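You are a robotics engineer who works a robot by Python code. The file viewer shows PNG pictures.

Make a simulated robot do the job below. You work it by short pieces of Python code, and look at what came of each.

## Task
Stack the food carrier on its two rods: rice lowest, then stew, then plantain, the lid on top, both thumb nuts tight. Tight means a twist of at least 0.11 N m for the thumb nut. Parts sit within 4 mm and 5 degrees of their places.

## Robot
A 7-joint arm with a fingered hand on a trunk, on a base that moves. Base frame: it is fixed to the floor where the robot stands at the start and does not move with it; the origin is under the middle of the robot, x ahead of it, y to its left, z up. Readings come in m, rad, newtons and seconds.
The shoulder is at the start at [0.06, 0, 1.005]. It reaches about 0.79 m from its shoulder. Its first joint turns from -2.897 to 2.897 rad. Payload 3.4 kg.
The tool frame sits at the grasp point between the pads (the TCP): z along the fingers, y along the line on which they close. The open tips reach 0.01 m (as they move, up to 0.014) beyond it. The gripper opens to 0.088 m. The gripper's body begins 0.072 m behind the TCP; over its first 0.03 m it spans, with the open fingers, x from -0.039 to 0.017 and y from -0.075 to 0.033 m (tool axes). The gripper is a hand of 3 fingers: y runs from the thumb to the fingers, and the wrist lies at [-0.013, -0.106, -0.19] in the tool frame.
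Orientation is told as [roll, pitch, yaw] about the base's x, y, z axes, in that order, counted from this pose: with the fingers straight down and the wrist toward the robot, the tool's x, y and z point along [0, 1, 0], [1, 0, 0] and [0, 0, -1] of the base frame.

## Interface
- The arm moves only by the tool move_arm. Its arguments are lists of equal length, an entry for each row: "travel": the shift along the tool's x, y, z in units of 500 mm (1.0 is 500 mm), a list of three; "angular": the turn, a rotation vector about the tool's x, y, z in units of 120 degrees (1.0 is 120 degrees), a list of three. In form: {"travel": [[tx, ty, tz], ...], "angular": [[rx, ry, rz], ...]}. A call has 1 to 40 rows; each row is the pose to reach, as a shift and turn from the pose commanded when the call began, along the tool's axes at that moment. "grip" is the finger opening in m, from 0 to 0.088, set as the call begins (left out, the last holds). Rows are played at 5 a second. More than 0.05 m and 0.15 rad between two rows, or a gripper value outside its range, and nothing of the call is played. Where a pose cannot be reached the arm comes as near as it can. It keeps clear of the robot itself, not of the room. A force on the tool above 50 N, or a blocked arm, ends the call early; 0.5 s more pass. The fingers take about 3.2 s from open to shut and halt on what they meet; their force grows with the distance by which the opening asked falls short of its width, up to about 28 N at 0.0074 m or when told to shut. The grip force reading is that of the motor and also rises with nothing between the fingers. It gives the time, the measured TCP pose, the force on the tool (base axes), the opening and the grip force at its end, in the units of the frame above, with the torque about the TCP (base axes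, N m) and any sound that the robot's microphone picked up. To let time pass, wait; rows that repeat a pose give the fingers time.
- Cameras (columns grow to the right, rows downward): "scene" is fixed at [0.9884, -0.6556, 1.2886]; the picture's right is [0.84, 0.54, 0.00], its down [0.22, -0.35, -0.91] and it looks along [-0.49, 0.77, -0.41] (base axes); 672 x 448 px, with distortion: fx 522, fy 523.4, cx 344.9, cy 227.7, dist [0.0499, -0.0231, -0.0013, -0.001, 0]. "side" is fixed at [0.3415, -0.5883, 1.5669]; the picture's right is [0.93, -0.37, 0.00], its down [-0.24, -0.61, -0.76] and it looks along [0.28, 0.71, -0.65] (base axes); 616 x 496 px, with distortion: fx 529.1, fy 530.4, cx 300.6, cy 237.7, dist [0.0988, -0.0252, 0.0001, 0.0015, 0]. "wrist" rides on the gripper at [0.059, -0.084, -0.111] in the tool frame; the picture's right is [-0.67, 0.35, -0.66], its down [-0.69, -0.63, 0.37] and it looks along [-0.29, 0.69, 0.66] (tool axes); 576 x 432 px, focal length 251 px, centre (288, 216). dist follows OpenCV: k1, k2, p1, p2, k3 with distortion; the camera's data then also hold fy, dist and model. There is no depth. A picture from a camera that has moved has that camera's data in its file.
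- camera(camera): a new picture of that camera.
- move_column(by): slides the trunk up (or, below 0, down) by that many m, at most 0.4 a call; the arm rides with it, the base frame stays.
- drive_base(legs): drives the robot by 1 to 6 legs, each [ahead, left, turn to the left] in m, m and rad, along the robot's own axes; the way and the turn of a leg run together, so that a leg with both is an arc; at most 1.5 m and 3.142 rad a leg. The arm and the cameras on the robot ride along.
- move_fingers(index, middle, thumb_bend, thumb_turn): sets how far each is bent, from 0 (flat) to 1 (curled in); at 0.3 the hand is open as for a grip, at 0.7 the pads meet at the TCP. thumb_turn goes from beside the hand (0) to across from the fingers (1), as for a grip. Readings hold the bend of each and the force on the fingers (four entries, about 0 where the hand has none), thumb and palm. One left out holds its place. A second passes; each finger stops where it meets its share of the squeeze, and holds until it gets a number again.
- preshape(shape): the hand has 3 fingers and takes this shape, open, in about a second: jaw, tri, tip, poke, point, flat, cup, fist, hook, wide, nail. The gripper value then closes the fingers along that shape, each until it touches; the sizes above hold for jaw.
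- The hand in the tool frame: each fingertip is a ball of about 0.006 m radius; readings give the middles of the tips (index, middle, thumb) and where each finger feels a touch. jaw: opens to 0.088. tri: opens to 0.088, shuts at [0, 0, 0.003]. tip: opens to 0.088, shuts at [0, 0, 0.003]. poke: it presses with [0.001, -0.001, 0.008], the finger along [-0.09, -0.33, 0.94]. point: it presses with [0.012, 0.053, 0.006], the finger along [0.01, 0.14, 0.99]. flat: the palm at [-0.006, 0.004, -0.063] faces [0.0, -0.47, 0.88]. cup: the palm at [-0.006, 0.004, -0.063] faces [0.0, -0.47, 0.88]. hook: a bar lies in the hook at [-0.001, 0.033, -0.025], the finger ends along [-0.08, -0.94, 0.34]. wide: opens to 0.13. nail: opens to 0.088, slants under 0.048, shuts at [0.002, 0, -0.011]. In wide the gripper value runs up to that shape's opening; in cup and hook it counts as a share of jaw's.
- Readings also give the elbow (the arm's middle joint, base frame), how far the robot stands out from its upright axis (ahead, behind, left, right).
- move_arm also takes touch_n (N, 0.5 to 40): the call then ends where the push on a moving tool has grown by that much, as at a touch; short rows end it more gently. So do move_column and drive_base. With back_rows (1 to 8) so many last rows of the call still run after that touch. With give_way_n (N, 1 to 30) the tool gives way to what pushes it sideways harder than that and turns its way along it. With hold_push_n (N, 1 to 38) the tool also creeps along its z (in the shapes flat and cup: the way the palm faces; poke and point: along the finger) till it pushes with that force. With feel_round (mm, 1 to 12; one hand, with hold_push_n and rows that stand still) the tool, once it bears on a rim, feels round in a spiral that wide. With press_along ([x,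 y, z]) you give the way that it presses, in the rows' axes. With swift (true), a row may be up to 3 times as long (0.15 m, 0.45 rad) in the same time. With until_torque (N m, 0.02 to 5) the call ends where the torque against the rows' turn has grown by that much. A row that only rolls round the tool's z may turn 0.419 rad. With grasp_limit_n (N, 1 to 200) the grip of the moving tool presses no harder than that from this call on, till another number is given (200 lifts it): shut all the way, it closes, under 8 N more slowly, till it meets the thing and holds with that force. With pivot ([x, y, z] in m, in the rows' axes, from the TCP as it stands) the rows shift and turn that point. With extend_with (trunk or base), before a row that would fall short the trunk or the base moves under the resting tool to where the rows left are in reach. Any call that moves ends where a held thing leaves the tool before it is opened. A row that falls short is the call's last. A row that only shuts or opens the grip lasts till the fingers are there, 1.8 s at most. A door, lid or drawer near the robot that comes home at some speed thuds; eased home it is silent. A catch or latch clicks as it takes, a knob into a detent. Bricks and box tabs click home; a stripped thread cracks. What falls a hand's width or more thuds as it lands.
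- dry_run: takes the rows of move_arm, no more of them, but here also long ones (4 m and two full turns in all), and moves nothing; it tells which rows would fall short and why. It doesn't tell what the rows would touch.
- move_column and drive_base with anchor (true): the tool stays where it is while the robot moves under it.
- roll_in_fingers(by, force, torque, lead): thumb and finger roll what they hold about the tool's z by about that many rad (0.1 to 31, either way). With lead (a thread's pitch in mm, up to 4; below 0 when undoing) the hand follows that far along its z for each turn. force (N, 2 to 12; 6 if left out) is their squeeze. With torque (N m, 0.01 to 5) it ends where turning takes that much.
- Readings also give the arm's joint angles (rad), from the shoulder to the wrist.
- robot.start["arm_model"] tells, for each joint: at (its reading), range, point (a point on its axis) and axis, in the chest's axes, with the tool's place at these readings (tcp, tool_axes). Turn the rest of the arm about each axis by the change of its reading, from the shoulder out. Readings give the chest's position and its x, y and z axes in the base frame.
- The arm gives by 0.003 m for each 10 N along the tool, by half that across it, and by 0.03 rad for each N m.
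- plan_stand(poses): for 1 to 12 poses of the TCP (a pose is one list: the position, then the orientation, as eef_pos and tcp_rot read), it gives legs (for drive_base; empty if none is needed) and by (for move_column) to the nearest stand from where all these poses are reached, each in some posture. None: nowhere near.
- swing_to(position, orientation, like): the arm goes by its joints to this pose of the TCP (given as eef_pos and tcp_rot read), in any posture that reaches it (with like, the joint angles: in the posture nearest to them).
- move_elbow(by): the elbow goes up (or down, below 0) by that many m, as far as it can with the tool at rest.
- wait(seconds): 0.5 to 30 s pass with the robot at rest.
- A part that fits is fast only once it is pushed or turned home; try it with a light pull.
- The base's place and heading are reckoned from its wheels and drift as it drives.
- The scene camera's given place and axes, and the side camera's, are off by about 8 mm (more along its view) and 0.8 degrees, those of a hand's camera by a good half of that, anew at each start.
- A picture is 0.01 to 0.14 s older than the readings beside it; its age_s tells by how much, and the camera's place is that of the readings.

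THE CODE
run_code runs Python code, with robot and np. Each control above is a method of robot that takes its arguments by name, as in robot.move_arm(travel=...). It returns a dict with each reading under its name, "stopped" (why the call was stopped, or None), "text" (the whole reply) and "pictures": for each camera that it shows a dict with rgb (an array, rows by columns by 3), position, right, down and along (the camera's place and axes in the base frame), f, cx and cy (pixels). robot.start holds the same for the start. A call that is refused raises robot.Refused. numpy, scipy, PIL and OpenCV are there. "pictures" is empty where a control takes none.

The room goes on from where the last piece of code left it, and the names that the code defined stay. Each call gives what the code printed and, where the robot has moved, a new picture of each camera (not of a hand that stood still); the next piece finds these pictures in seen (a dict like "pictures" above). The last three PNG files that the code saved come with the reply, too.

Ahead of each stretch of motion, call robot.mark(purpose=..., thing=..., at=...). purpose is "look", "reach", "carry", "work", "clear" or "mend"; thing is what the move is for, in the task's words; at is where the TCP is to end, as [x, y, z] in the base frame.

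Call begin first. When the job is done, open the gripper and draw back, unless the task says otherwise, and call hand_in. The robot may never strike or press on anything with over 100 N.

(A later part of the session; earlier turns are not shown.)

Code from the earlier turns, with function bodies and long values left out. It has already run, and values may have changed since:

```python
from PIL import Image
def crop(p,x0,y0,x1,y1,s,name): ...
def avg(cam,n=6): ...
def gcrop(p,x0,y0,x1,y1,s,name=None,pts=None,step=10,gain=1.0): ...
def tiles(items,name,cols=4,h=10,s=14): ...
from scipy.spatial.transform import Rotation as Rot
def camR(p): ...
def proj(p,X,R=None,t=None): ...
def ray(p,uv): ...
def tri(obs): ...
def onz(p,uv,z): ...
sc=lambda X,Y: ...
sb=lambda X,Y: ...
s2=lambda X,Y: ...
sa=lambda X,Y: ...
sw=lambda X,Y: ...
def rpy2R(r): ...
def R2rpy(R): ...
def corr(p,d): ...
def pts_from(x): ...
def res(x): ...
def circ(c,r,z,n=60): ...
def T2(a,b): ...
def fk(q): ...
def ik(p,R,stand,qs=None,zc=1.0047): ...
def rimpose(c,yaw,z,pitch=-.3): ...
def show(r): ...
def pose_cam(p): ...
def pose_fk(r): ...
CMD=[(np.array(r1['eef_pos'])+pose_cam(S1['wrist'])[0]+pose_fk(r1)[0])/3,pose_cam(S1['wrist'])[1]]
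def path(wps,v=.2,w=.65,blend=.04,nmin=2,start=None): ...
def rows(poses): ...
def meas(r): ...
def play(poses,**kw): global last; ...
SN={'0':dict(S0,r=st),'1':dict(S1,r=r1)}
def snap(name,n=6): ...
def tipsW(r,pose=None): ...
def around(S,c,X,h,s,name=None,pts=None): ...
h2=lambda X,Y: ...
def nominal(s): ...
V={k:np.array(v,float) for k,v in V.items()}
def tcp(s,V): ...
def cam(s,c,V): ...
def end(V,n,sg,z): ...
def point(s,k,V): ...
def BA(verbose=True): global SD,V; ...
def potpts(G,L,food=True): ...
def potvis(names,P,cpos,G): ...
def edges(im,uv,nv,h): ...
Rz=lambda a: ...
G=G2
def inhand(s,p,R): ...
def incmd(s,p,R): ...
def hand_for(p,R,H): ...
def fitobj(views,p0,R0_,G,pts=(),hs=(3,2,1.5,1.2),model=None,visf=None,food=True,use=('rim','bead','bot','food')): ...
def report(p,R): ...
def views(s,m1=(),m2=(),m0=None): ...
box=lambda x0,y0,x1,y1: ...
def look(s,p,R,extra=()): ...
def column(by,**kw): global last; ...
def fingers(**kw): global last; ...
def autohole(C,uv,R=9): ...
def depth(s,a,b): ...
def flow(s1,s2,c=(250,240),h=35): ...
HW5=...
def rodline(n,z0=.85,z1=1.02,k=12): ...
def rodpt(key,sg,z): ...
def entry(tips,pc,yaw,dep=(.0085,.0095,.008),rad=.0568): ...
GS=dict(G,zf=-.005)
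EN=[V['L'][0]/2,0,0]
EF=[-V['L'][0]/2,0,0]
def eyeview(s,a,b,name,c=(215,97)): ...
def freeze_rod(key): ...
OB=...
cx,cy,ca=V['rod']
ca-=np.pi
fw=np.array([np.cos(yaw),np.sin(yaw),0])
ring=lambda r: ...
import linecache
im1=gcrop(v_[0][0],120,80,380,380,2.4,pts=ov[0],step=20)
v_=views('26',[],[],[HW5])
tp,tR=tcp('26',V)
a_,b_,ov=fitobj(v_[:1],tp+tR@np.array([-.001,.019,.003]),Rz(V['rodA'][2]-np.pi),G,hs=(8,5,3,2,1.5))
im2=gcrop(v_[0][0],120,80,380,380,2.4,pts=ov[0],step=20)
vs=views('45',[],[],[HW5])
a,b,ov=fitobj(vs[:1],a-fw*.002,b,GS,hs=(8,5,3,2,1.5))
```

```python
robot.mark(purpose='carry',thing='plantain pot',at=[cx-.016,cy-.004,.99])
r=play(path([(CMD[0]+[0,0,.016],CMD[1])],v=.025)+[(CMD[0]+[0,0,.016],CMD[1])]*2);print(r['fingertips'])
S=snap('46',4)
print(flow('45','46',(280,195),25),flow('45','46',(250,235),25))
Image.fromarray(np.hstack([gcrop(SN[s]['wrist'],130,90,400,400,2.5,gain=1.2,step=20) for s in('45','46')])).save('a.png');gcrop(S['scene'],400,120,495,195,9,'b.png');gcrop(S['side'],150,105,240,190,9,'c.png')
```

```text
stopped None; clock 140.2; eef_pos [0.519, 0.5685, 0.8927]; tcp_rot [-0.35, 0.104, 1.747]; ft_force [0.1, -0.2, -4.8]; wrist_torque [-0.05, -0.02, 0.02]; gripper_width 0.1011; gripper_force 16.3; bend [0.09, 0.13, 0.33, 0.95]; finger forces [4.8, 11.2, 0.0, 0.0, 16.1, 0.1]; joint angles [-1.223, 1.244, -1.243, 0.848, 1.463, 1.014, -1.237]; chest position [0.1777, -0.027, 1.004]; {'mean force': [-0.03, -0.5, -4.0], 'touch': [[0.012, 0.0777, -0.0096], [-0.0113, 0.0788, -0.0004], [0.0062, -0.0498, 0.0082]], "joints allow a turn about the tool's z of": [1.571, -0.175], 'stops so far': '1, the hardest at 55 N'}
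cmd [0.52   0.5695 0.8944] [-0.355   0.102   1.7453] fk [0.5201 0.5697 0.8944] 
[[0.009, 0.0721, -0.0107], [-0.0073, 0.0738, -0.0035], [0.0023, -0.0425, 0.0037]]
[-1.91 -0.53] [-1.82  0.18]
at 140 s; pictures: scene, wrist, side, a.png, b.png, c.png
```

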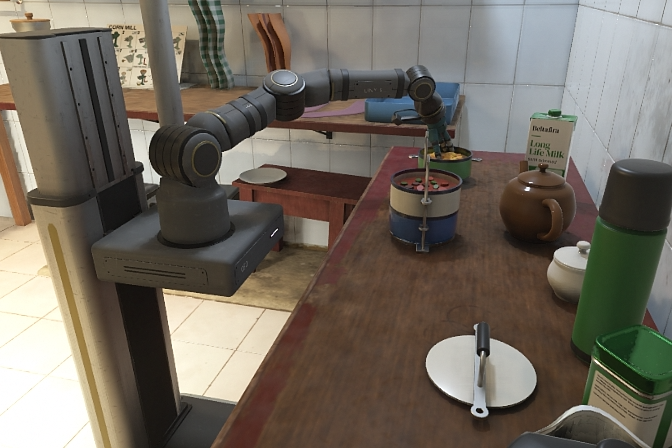

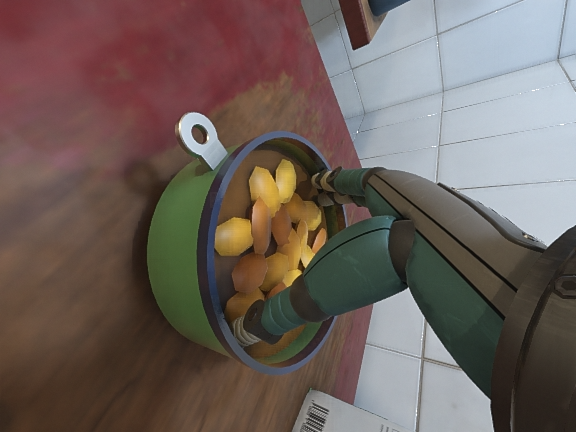

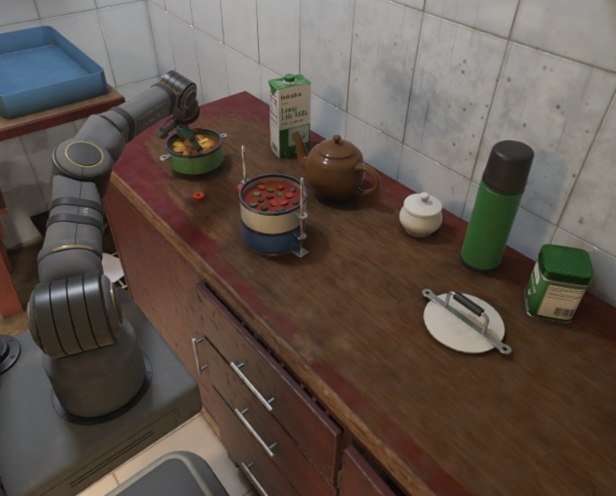

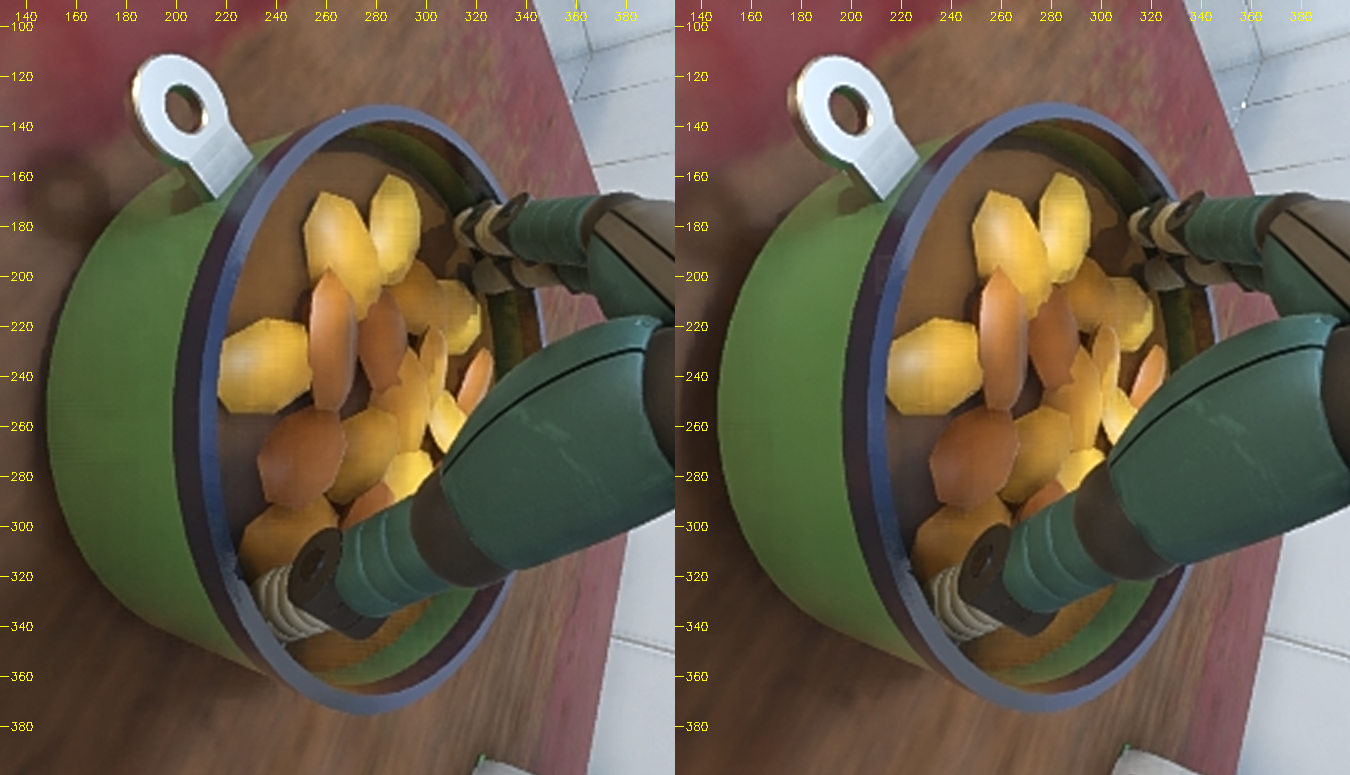

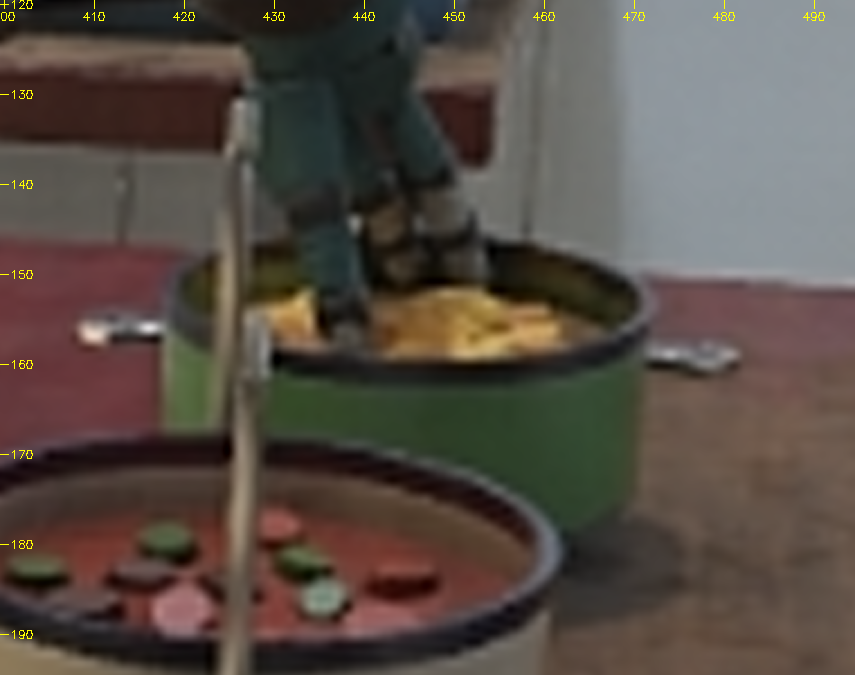

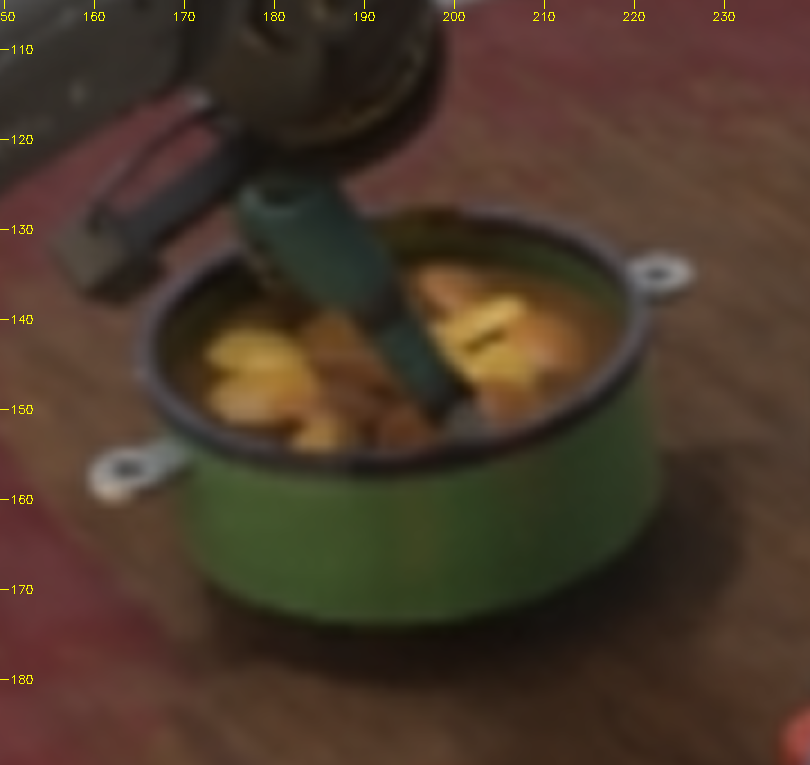

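```python
r=robot.wait(seconds=1.0);show(r);last=r;print(r['fingertips']);S=snap('47',4)
print(flow('46','47',(280,195),25),flow('46','47',(250,235),25),flow('46','47',(202,135),16))
vs=views('47',[],[],[HW5]);tp,tR=tcp('47',V)
a,b,ov=fitobj(vs[:1],tp+tR@np.array([.002,.0155,.0036]),Rz(V['pl'][2]),GS,hs=(6,4,3,2,1.5),pts=[(0,EF,(199.7,133.5),1)]);depth('47',a,b)
gcrop(vs[0][0],120,80,380,380,3.5,'a.png',pts=ov[0],step=20)
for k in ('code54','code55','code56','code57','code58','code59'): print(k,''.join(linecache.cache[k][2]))
```

```text
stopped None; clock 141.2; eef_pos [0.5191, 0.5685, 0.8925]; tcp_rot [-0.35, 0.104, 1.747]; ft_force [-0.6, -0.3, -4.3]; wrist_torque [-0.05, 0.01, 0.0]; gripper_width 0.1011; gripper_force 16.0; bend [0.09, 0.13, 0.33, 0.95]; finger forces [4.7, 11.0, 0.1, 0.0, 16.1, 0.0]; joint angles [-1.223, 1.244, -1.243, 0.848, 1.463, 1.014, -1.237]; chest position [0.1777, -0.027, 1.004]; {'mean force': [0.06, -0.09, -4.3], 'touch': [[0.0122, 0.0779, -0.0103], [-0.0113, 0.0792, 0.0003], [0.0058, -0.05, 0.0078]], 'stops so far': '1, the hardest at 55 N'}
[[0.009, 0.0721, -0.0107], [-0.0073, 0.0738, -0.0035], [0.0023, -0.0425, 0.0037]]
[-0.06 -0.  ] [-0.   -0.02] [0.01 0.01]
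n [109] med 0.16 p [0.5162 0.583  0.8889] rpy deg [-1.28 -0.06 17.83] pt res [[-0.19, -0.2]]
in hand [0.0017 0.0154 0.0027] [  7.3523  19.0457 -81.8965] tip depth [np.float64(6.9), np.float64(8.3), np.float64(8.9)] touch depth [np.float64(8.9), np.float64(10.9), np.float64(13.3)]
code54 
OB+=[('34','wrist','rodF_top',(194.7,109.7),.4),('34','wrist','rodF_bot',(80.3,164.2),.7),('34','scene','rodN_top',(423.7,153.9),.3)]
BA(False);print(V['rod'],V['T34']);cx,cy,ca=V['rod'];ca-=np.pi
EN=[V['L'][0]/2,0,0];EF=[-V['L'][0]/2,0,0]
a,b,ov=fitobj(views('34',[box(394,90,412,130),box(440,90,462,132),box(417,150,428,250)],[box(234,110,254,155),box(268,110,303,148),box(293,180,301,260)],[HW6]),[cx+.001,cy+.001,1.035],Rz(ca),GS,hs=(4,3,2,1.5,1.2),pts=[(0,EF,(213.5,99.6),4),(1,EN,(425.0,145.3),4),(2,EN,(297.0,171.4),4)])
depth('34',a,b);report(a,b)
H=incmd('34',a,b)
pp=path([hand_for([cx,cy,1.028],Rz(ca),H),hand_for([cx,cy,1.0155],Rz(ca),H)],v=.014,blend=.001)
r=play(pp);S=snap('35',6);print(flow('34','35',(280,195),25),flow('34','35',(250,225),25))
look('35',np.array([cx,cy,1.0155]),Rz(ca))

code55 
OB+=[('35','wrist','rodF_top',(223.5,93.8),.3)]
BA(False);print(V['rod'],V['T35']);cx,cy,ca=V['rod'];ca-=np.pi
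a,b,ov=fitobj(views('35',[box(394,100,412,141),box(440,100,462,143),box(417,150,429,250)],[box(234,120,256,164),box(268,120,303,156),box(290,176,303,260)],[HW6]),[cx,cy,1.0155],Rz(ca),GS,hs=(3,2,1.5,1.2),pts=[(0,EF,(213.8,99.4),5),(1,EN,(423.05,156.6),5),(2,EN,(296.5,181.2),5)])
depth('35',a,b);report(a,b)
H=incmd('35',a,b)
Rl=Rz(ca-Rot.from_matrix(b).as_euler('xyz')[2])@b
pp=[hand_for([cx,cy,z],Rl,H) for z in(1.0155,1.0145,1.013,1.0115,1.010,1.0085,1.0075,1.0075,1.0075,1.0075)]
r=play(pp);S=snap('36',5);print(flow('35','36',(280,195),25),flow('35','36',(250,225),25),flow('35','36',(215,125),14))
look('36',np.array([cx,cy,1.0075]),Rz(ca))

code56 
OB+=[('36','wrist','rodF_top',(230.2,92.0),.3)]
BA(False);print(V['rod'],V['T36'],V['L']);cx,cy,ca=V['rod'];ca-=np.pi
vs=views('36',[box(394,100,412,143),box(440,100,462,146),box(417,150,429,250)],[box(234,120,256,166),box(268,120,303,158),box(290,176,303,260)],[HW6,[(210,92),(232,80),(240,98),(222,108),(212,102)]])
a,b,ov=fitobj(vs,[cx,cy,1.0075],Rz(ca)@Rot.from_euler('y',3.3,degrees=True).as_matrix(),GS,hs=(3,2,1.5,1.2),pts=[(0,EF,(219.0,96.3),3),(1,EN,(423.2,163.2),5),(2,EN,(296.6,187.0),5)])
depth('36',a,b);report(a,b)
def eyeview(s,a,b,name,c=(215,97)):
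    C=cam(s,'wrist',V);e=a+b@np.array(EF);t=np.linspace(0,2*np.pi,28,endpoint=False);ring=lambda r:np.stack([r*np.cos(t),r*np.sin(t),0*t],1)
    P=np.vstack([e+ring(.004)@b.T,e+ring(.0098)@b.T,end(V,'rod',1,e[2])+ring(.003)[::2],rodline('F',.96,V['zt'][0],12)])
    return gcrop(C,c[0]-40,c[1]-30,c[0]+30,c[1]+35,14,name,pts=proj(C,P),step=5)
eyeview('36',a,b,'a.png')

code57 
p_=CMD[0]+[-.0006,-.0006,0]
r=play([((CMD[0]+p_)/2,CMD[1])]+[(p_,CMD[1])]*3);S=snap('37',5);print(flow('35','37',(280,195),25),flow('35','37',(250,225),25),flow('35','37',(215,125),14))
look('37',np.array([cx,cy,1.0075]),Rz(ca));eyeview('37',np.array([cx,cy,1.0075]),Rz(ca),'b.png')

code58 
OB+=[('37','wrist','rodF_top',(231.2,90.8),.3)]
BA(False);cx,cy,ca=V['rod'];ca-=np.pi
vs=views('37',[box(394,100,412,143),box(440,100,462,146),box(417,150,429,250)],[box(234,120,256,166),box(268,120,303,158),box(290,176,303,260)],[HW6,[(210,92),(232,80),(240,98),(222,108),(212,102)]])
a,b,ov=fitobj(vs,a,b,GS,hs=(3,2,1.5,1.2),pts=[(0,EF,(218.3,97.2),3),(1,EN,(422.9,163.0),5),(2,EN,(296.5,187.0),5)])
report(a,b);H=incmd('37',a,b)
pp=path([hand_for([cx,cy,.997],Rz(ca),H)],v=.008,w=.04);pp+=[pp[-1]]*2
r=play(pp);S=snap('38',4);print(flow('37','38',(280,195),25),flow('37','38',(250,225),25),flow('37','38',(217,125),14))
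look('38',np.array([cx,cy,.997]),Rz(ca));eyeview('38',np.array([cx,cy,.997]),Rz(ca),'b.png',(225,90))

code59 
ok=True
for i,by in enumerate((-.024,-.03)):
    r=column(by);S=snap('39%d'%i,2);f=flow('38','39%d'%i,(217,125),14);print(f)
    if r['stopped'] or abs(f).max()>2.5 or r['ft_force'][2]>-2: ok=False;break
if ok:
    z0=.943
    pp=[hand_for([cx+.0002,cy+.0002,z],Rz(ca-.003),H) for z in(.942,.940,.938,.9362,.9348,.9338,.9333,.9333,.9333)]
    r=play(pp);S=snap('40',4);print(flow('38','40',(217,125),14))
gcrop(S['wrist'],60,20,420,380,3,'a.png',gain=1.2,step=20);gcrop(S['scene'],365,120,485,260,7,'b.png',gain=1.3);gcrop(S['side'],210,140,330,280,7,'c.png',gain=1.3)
at 141 s; pictures: scene, wrist, side, a.png
```

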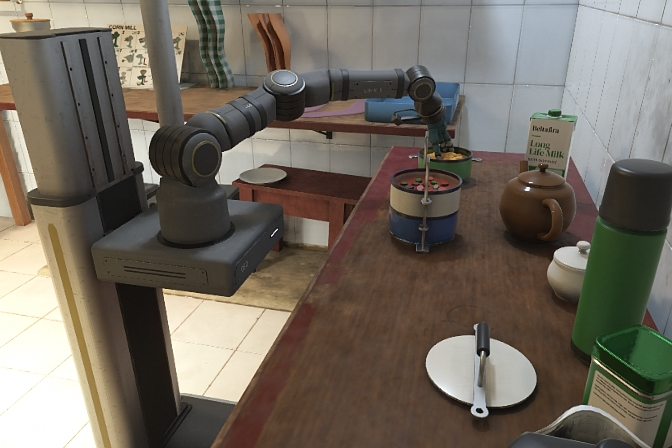

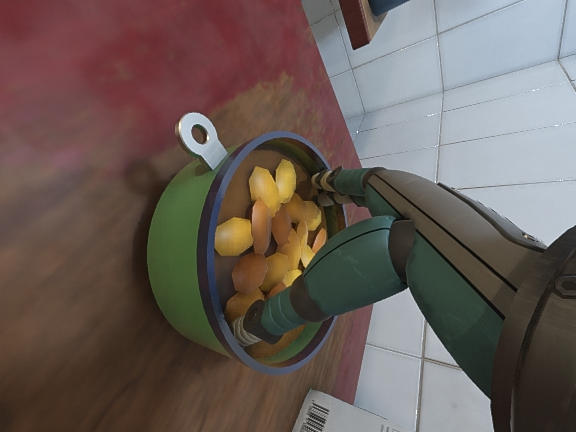

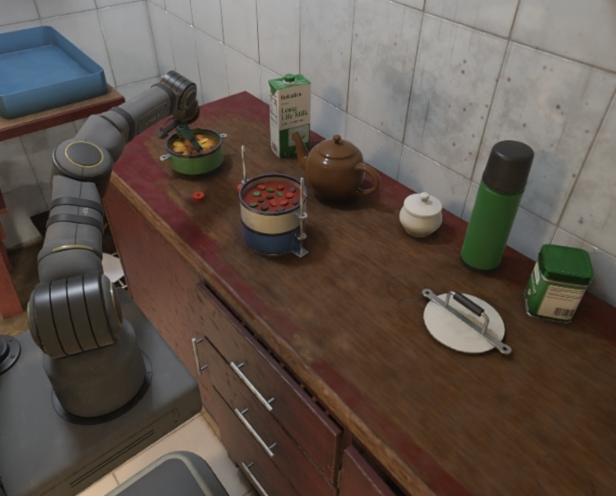

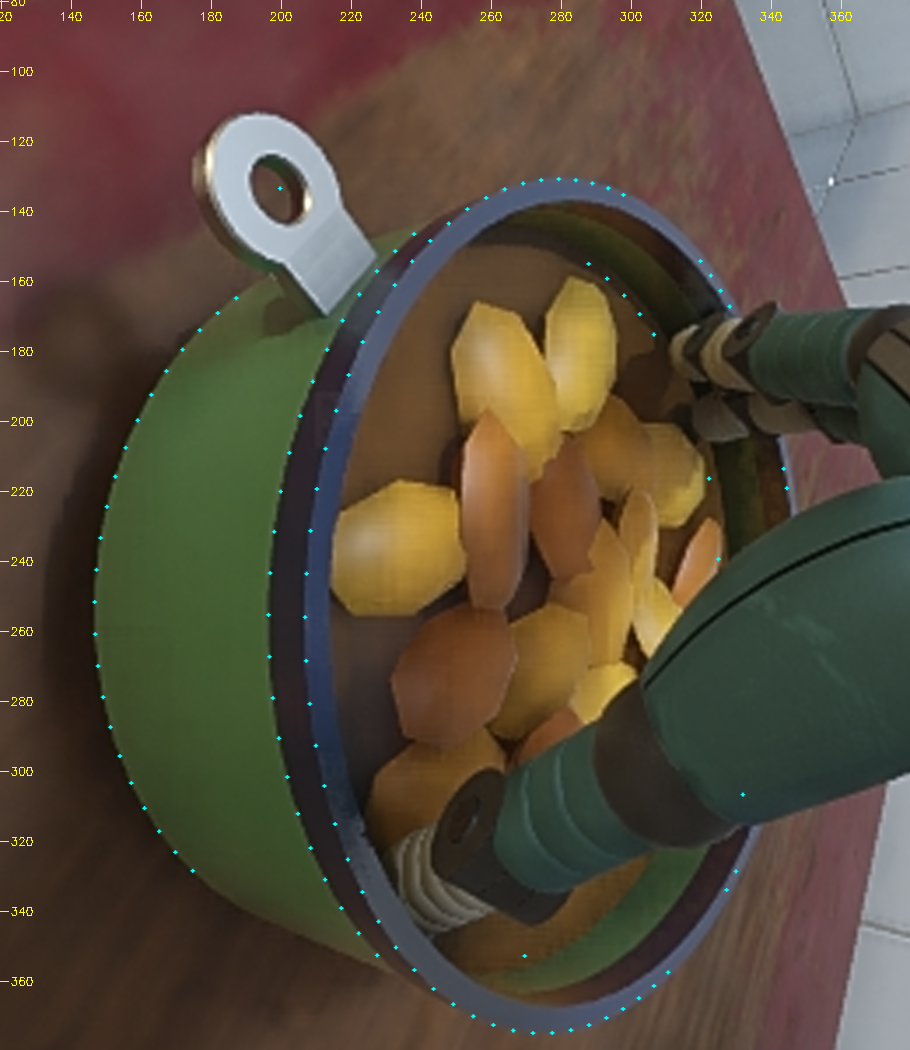

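```python
H=inhand('47',a,b);a0=Rot.from_matrix(b).as_euler('xyz')[2]
CMD[0]=(CMD[0]+tcp('47',V)[0]+[0,0,.001])/2
robot.mark(purpose='carry',thing='plantain pot',at=hand_for([cx,cy,.987],Rz(ca),H)[0].tolist())
pp=path([hand_for([.519,.572,.945],Rz(a0-.05),H),hand_for([.548,.45,1.085],Rz(a0*.55+ca*.45),H),hand_for([cx,cy,1.085],Rz(ca),H),hand_for([cx,cy,1.033],Rz(ca),H)],v=.095,w=.36,blend=.02)
t=robot.dry_run(**rows(pp+[hand_for([cx,cy,z],Rz(ca),H) for z in(1.0,.986)]))['text'];print(len(pp),t)
if t.startswith('every row'):
    r=play(pp);S=snap('48',6);print(r['fingertips'])
    print(flow('47','48',(280,195),25),flow('47','48',(250,235),25))
    look('48',np.array([cx,cy,1.033]),Rz(ca))
    gcrop(S['wrist'],60,60,400,380,3.3,'b.png',gain=1.2,step=20,pts=np.vstack([ov[0],proj(cam('48','wrist',V),rodline('F',V['zb'][0],V['zt'][0],24))]))
```

```text
30 every row is in reach
fingertips at the last pose, as now bent (base frame): [[0.658, 0.276, 0.99], [0.665, 0.259, 0.988], [0.551, 0.231, 0.989]]
stopped None; clock 147.8; eef_pos [0.5918, 0.2425, 1.0364]; tcp_rot [-0.347, 0.085, 0.297]; ft_force [0.5, -0.4, -5.3]; wrist_torque [-0.04, 0.06, -0.01]; gripper_width 0.1012; gripper_force 16.0; bend [0.09, 0.13, 0.33, 0.95]; finger forces [4.7, 11.1, 0.0, 0.0, 16.1, 0.1]; joint angles [-1.541, 1.159, -1.943, 1.665, 0.97, 1.237, -0.382]; chest position [0.1774, -0.0283, 1.0043]; {'touch': [[0.012, 0.0778, -0.0102], [-0.0106, 0.0794, 0.0], [0.0057, -0.0503, 0.008]], "joints allow a turn about the tool's z of": [1.571, -1.92], 'stops so far': '1, the hardest at 55 N'}
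cmd [0.5936 0.2422 1.0374] [-0.3465  0.0812  0.2991] fk [0.5924 0.2424 1.0351] 
[[0.009, 0.0721, -0.0107], [-0.0073, 0.0738, -0.0035], [0.0032, -0.0436, 0.003]]
[-0.91 -0.77] [-0.34 -0.12]
eyelet 0 [204.7 132.8]
eyelet 1 [428.4 147.9]
eyelet 2 [301.6 172.5]
rodF_top 0 [188.5 139.2]
rodN_top 1 [427.9 154.9]
rodN_top 2 [301.6 178.2]
at 148 s; pictures: scene, wrist, side, a.png, b.png
```

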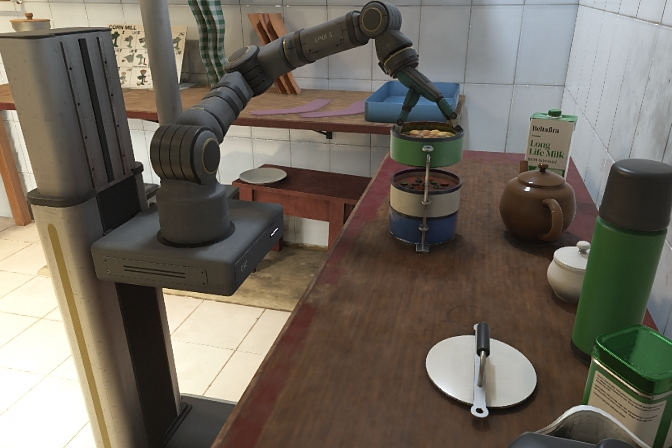

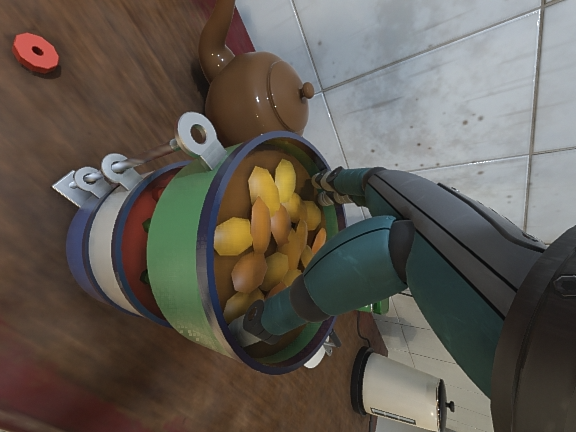

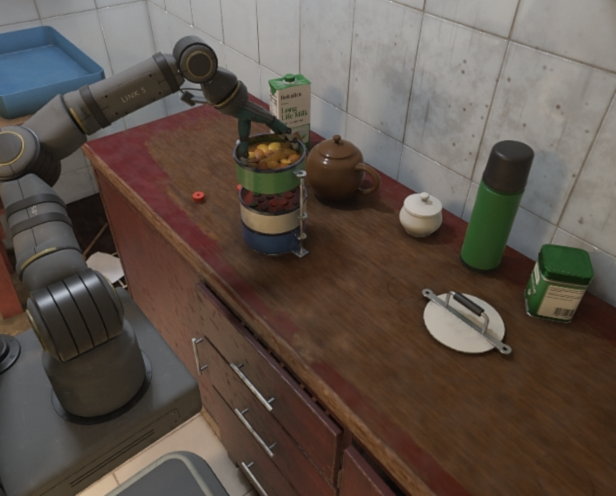

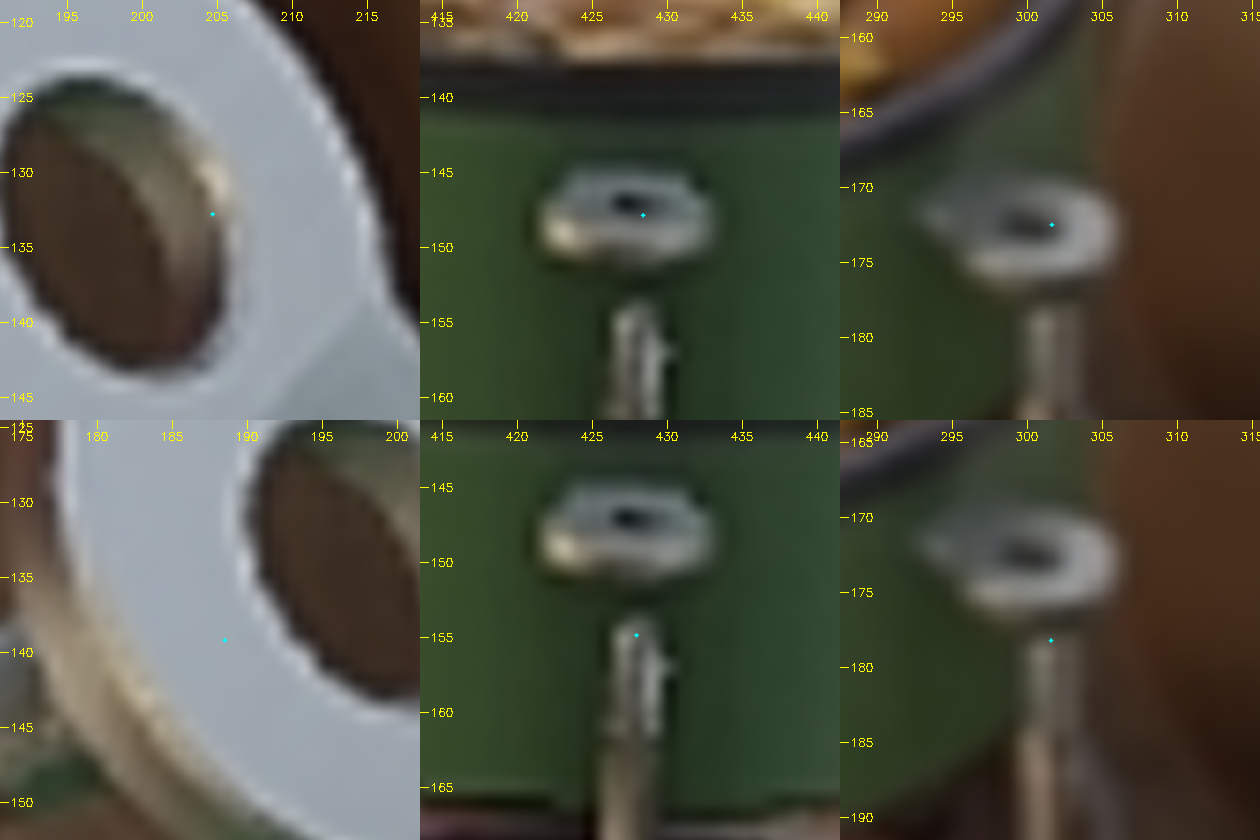

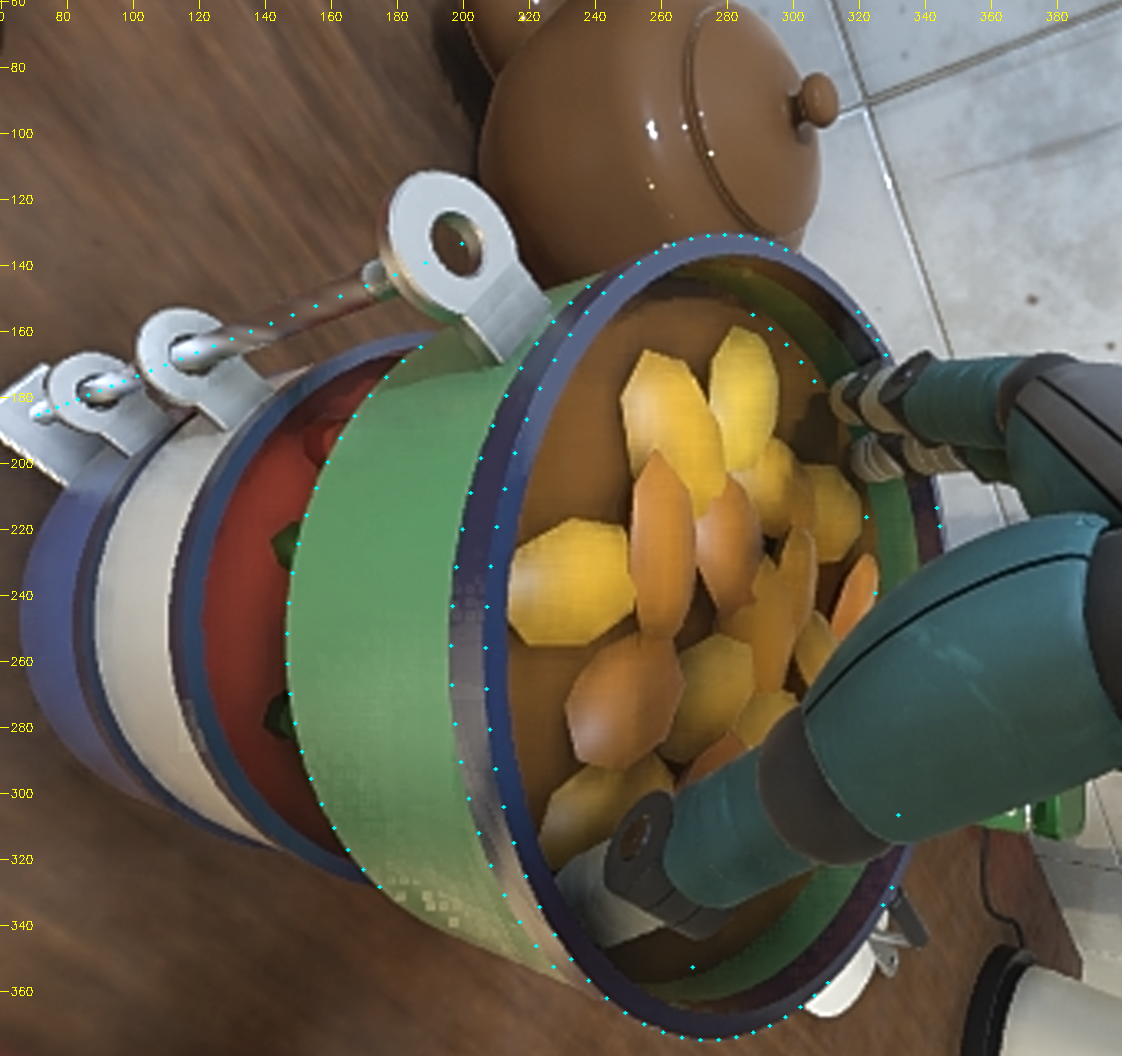

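```python
t=np.linspace(0,2*np.pi,24,endpoint=False);ring=lambda r:np.stack([r*np.cos(t),r*np.sin(t),0*t],1)
ims=[]
for s,c in(('42',(180,124)),('48',(176,143))):
    C=cam(s,'wrist',V);P=np.vstack([end(V,'rod',1,1.008)+ring(.003),end(V,'rod',1,V['zt'][0])+ring(.0023),rodline('F',.99,V['zt'][0],8)])
    ims.append(gcrop(C,c[0]-20,c[1]-15,c[0]+20,c[1]+15,15,pts=proj(C,P),step=5))
C=cam('48','wrist',V);uv=proj(C,point('48','rodF_bot',V));print(uv)
ims.append(gcrop(cam('42','wrist',V),51,146,91,176,15,pts=[(70.8,161)],step=5));ims.append(gcrop(C,51,170,91,200,15,pts=[uv],step=5))
Image.fromarray(np.vstack([np.hstack(ims[:2]),np.hstack(ims[2:])])).save('a.png')
vs=views('48',[box(394,90,414,130),box(440,90,464,134),box(421,150,433,250)],[box(234,110,254,155),box(268,110,303,148),box(297,177,306,260)],[HW5])
a,b,ov=fitobj(vs,[cx-.002,cy,1.0325],Rz(ca),GS,hs=(4,3,2,1.5,1.2),pts=[(0,EF,(198.2,133.5),4),(1,EN,(427.6,147.1),4),(2,EN,(300.2,172.6),4)])
depth('48',a,b);report(a,b)
gcrop(vs[1][0],380,110,475,180,10,'b.png',pts=ov[1]);gcrop(vs[2][0],225,125,315,205,10,'c.png',pts=ov[2])
```

```text
[ 71.2555 185.1857]
n [100, 122, 113] med 0.2 p [0.6055 0.2477 1.0327] rpy deg [ -0.06  -0.63 -65.04] pt res [[-0.01, 0.0], [-0.26, 0.17], [0.21, -0.3]]
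in hand [0.0016 0.0146 0.0014] [  7.5193  18.3798 -81.7292] tip depth [np.float64(8.3), np.float64(9.9), np.float64(9.5)] touch depth [np.float64(10.3), np.float64(12.6), np.float64(14.5)]
N eyelet - rod tip mm [-2.22  0.5  13.15]
F eyelet - rod tip mm [-2.58  0.32 11.31]
at 148 s; pictures: a.png, b.png, c.png
```

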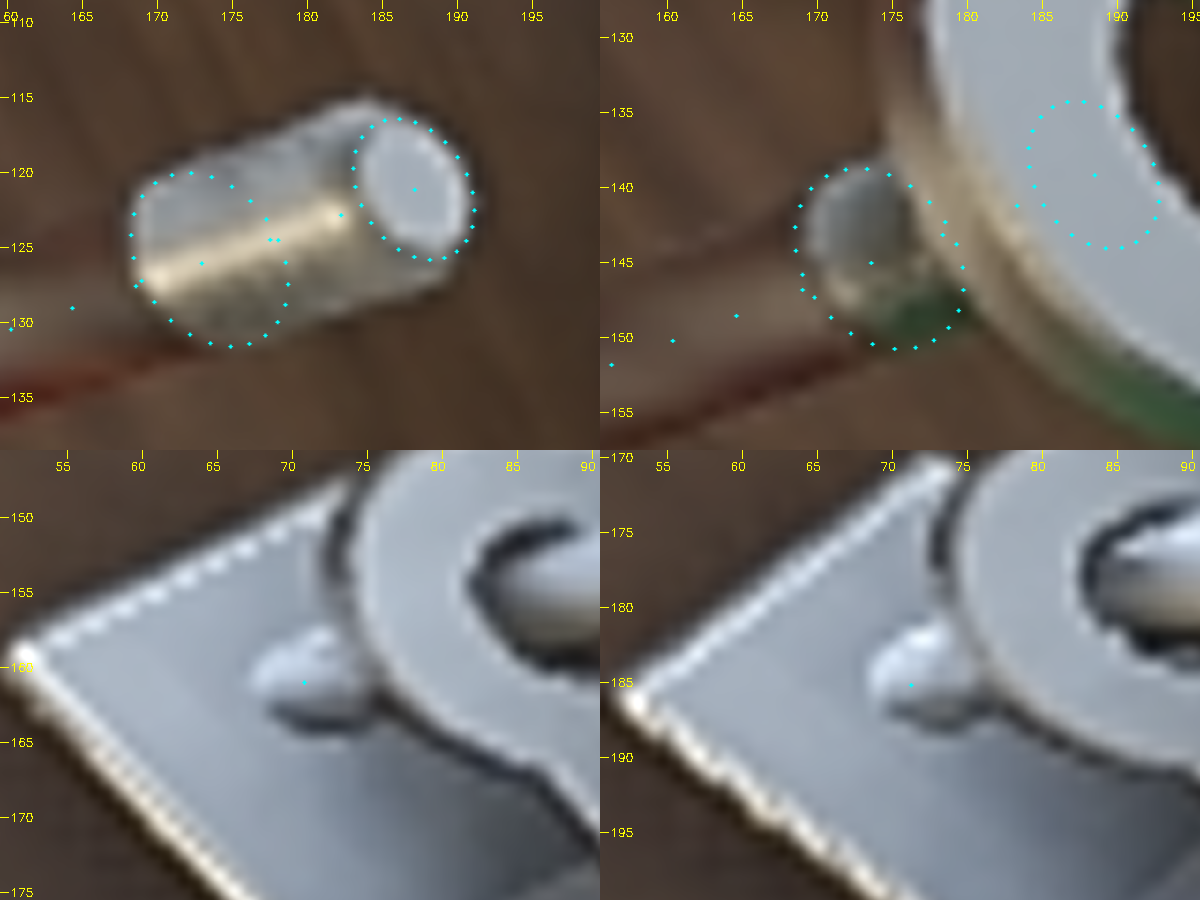

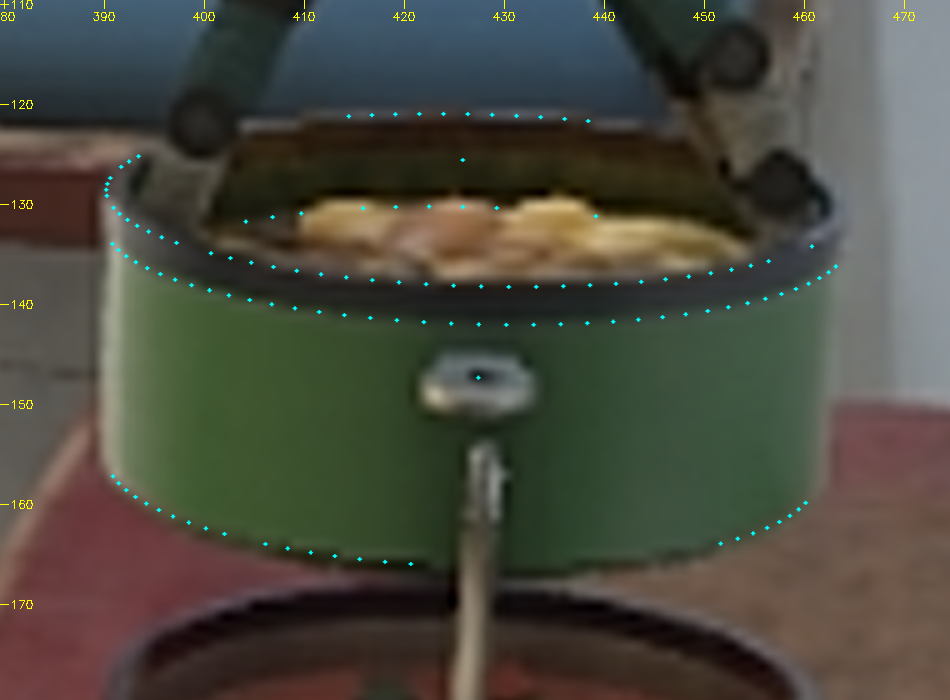

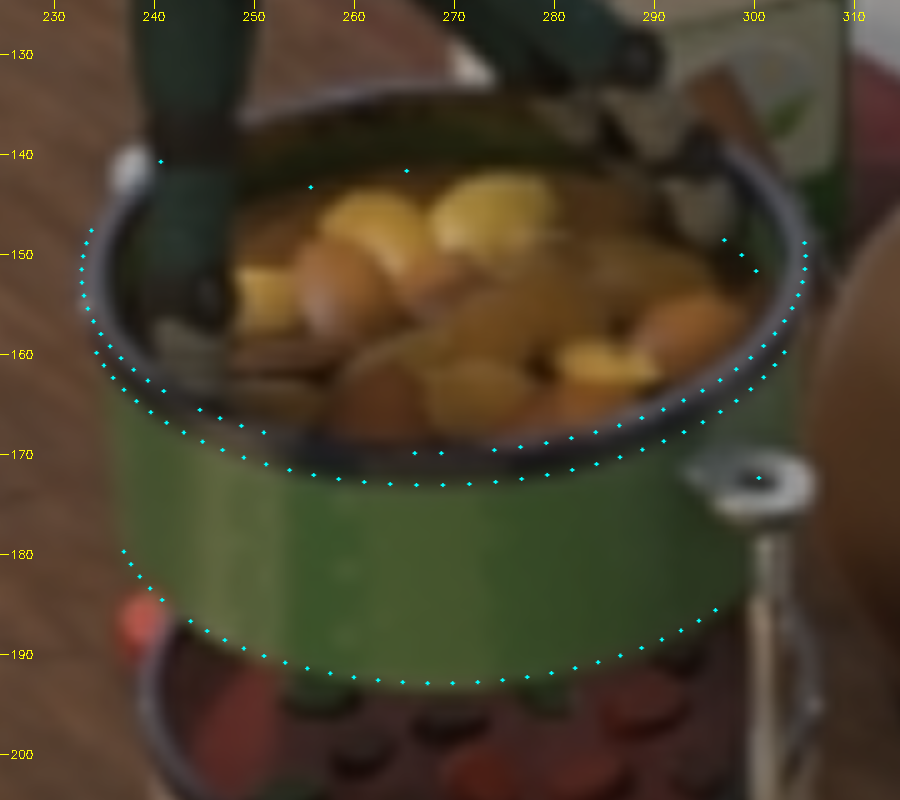

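```python
ledF=lambda s,W:end(W,'rod',1,W['zt'][0]-.0125)
OB+=[('42','wrist',ledF,(172.9,126.0),.4),('48','wrist',ledF,(174.2,144.8),.35),('48','wrist','rodF_bot',(71.5,184.6),.7),('48','scene','rodN_top',(428.0,154.9),.3)]
BA(False);print(V['rod'],V['T48']);cx,cy,ca=V['rod'];ca-=np.pi
vs=views('48',[box(394,90,414,130),box(440,90,464,134),box(421,150,433,250)],[box(234,110,254,155),box(268,110,303,148),box(297,177,306,260)],[HW5])
a,b,ov=fitobj(vs,a,b,GS,hs=(3,2,1.5,1.2),pts=[(0,EF,(198.2,133.5),4),(1,EN,(427.4,147.2),4),(2,EN,(300.3,172.5),4)])
depth('48',a,b);report(a,b)
H=incmd('48',a,b)
pp=path([hand_for([cx,cy,1.029],Rz(ca),H),hand_for([cx,cy,1.0155],Rz(ca),H)],v=.013,blend=.001);pp+=[pp[-1]]
r=play(pp);S=snap('49',6);print(flow('48','49',(280,195),25),flow('48','49',(250,235),25),flow('48','49',(213,156),12))
look('49',np.array([cx,cy,1.0155]),Rz(ca));eyeview('49',np.array([cx,cy,1.0155]),Rz(ca),'b.png',(203,132))
```

```text
chi2 71.79414323742131 360
[0.6078 0.2474 2.0043] [-0.0001  0.0001  0.     -0.0001  0.0001  0.    ]
n [101, 122, 114] med 0.24 p [0.6053 0.2478 1.0327] rpy deg [ -0.06  -0.59 -65.03] pt res [[0.01, 0.0], [-0.09, 0.08], [0.04, -0.18]]
in hand [0.0016 0.0147 0.0015] [  7.5437  18.4177 -81.7071] tip depth [np.float64(8.3), np.float64(9.8), np.float64(9.5)] touch depth [np.float64(10.2), np.float64(12.5), np.float64(14.4)]
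N eyelet - rod tip mm [-2.29  0.47 13.09]
F eyelet - rod tip mm [-2.64  0.29 11.36]
stopped None; clock 150.1; eef_pos [0.595, 0.2414, 1.0198]; tcp_rot [-0.338, 0.086, 0.295]; ft_force [0.2, 0.6, -4.9]; wrist_torque [-0.03, 0.05, 0.04]; gripper_width 0.1012; gripper_force 15.7; bend [0.09, 0.13, 0.33, 0.95]; finger forces [4.8, 11.2, 0.0, 0.2, 16.1, 0.1]; joint angles [-1.545, 1.169, -1.913, 1.7, 0.99, 1.201, -0.386]; chest position [0.1774, -0.0282, 1.0043]; {'touch': [[0.0121, 0.0778, -0.0103], [-0.0104, 0.0791, 0.0002], [0.0065, -0.0497, 0.0076]], "joints allow a turn about the tool's z of": [1.571, -1.92], 'stops so far': '1, the hardest at 55 N'}
cmd [0.5961 0.2418 1.0202] [-0.336   0.0816  0.2976] fk [0.595  0.2419 1.0192] 
[-0.02 -0.06] [-0.1  -0.01] [-0.07 -0.08]
eyelet 0 [196.3 132.4]
eyelet 1 [427.8 157.6]
eyelet 2 [301.5 180.4]
rodF_top 0 [203.  129.6]
rodN_top 1 [428.  154.8]
rodN_top 2 [301.5 178.2]
at 150 s; pictures: scene, wrist, side, a.png, b.png
```

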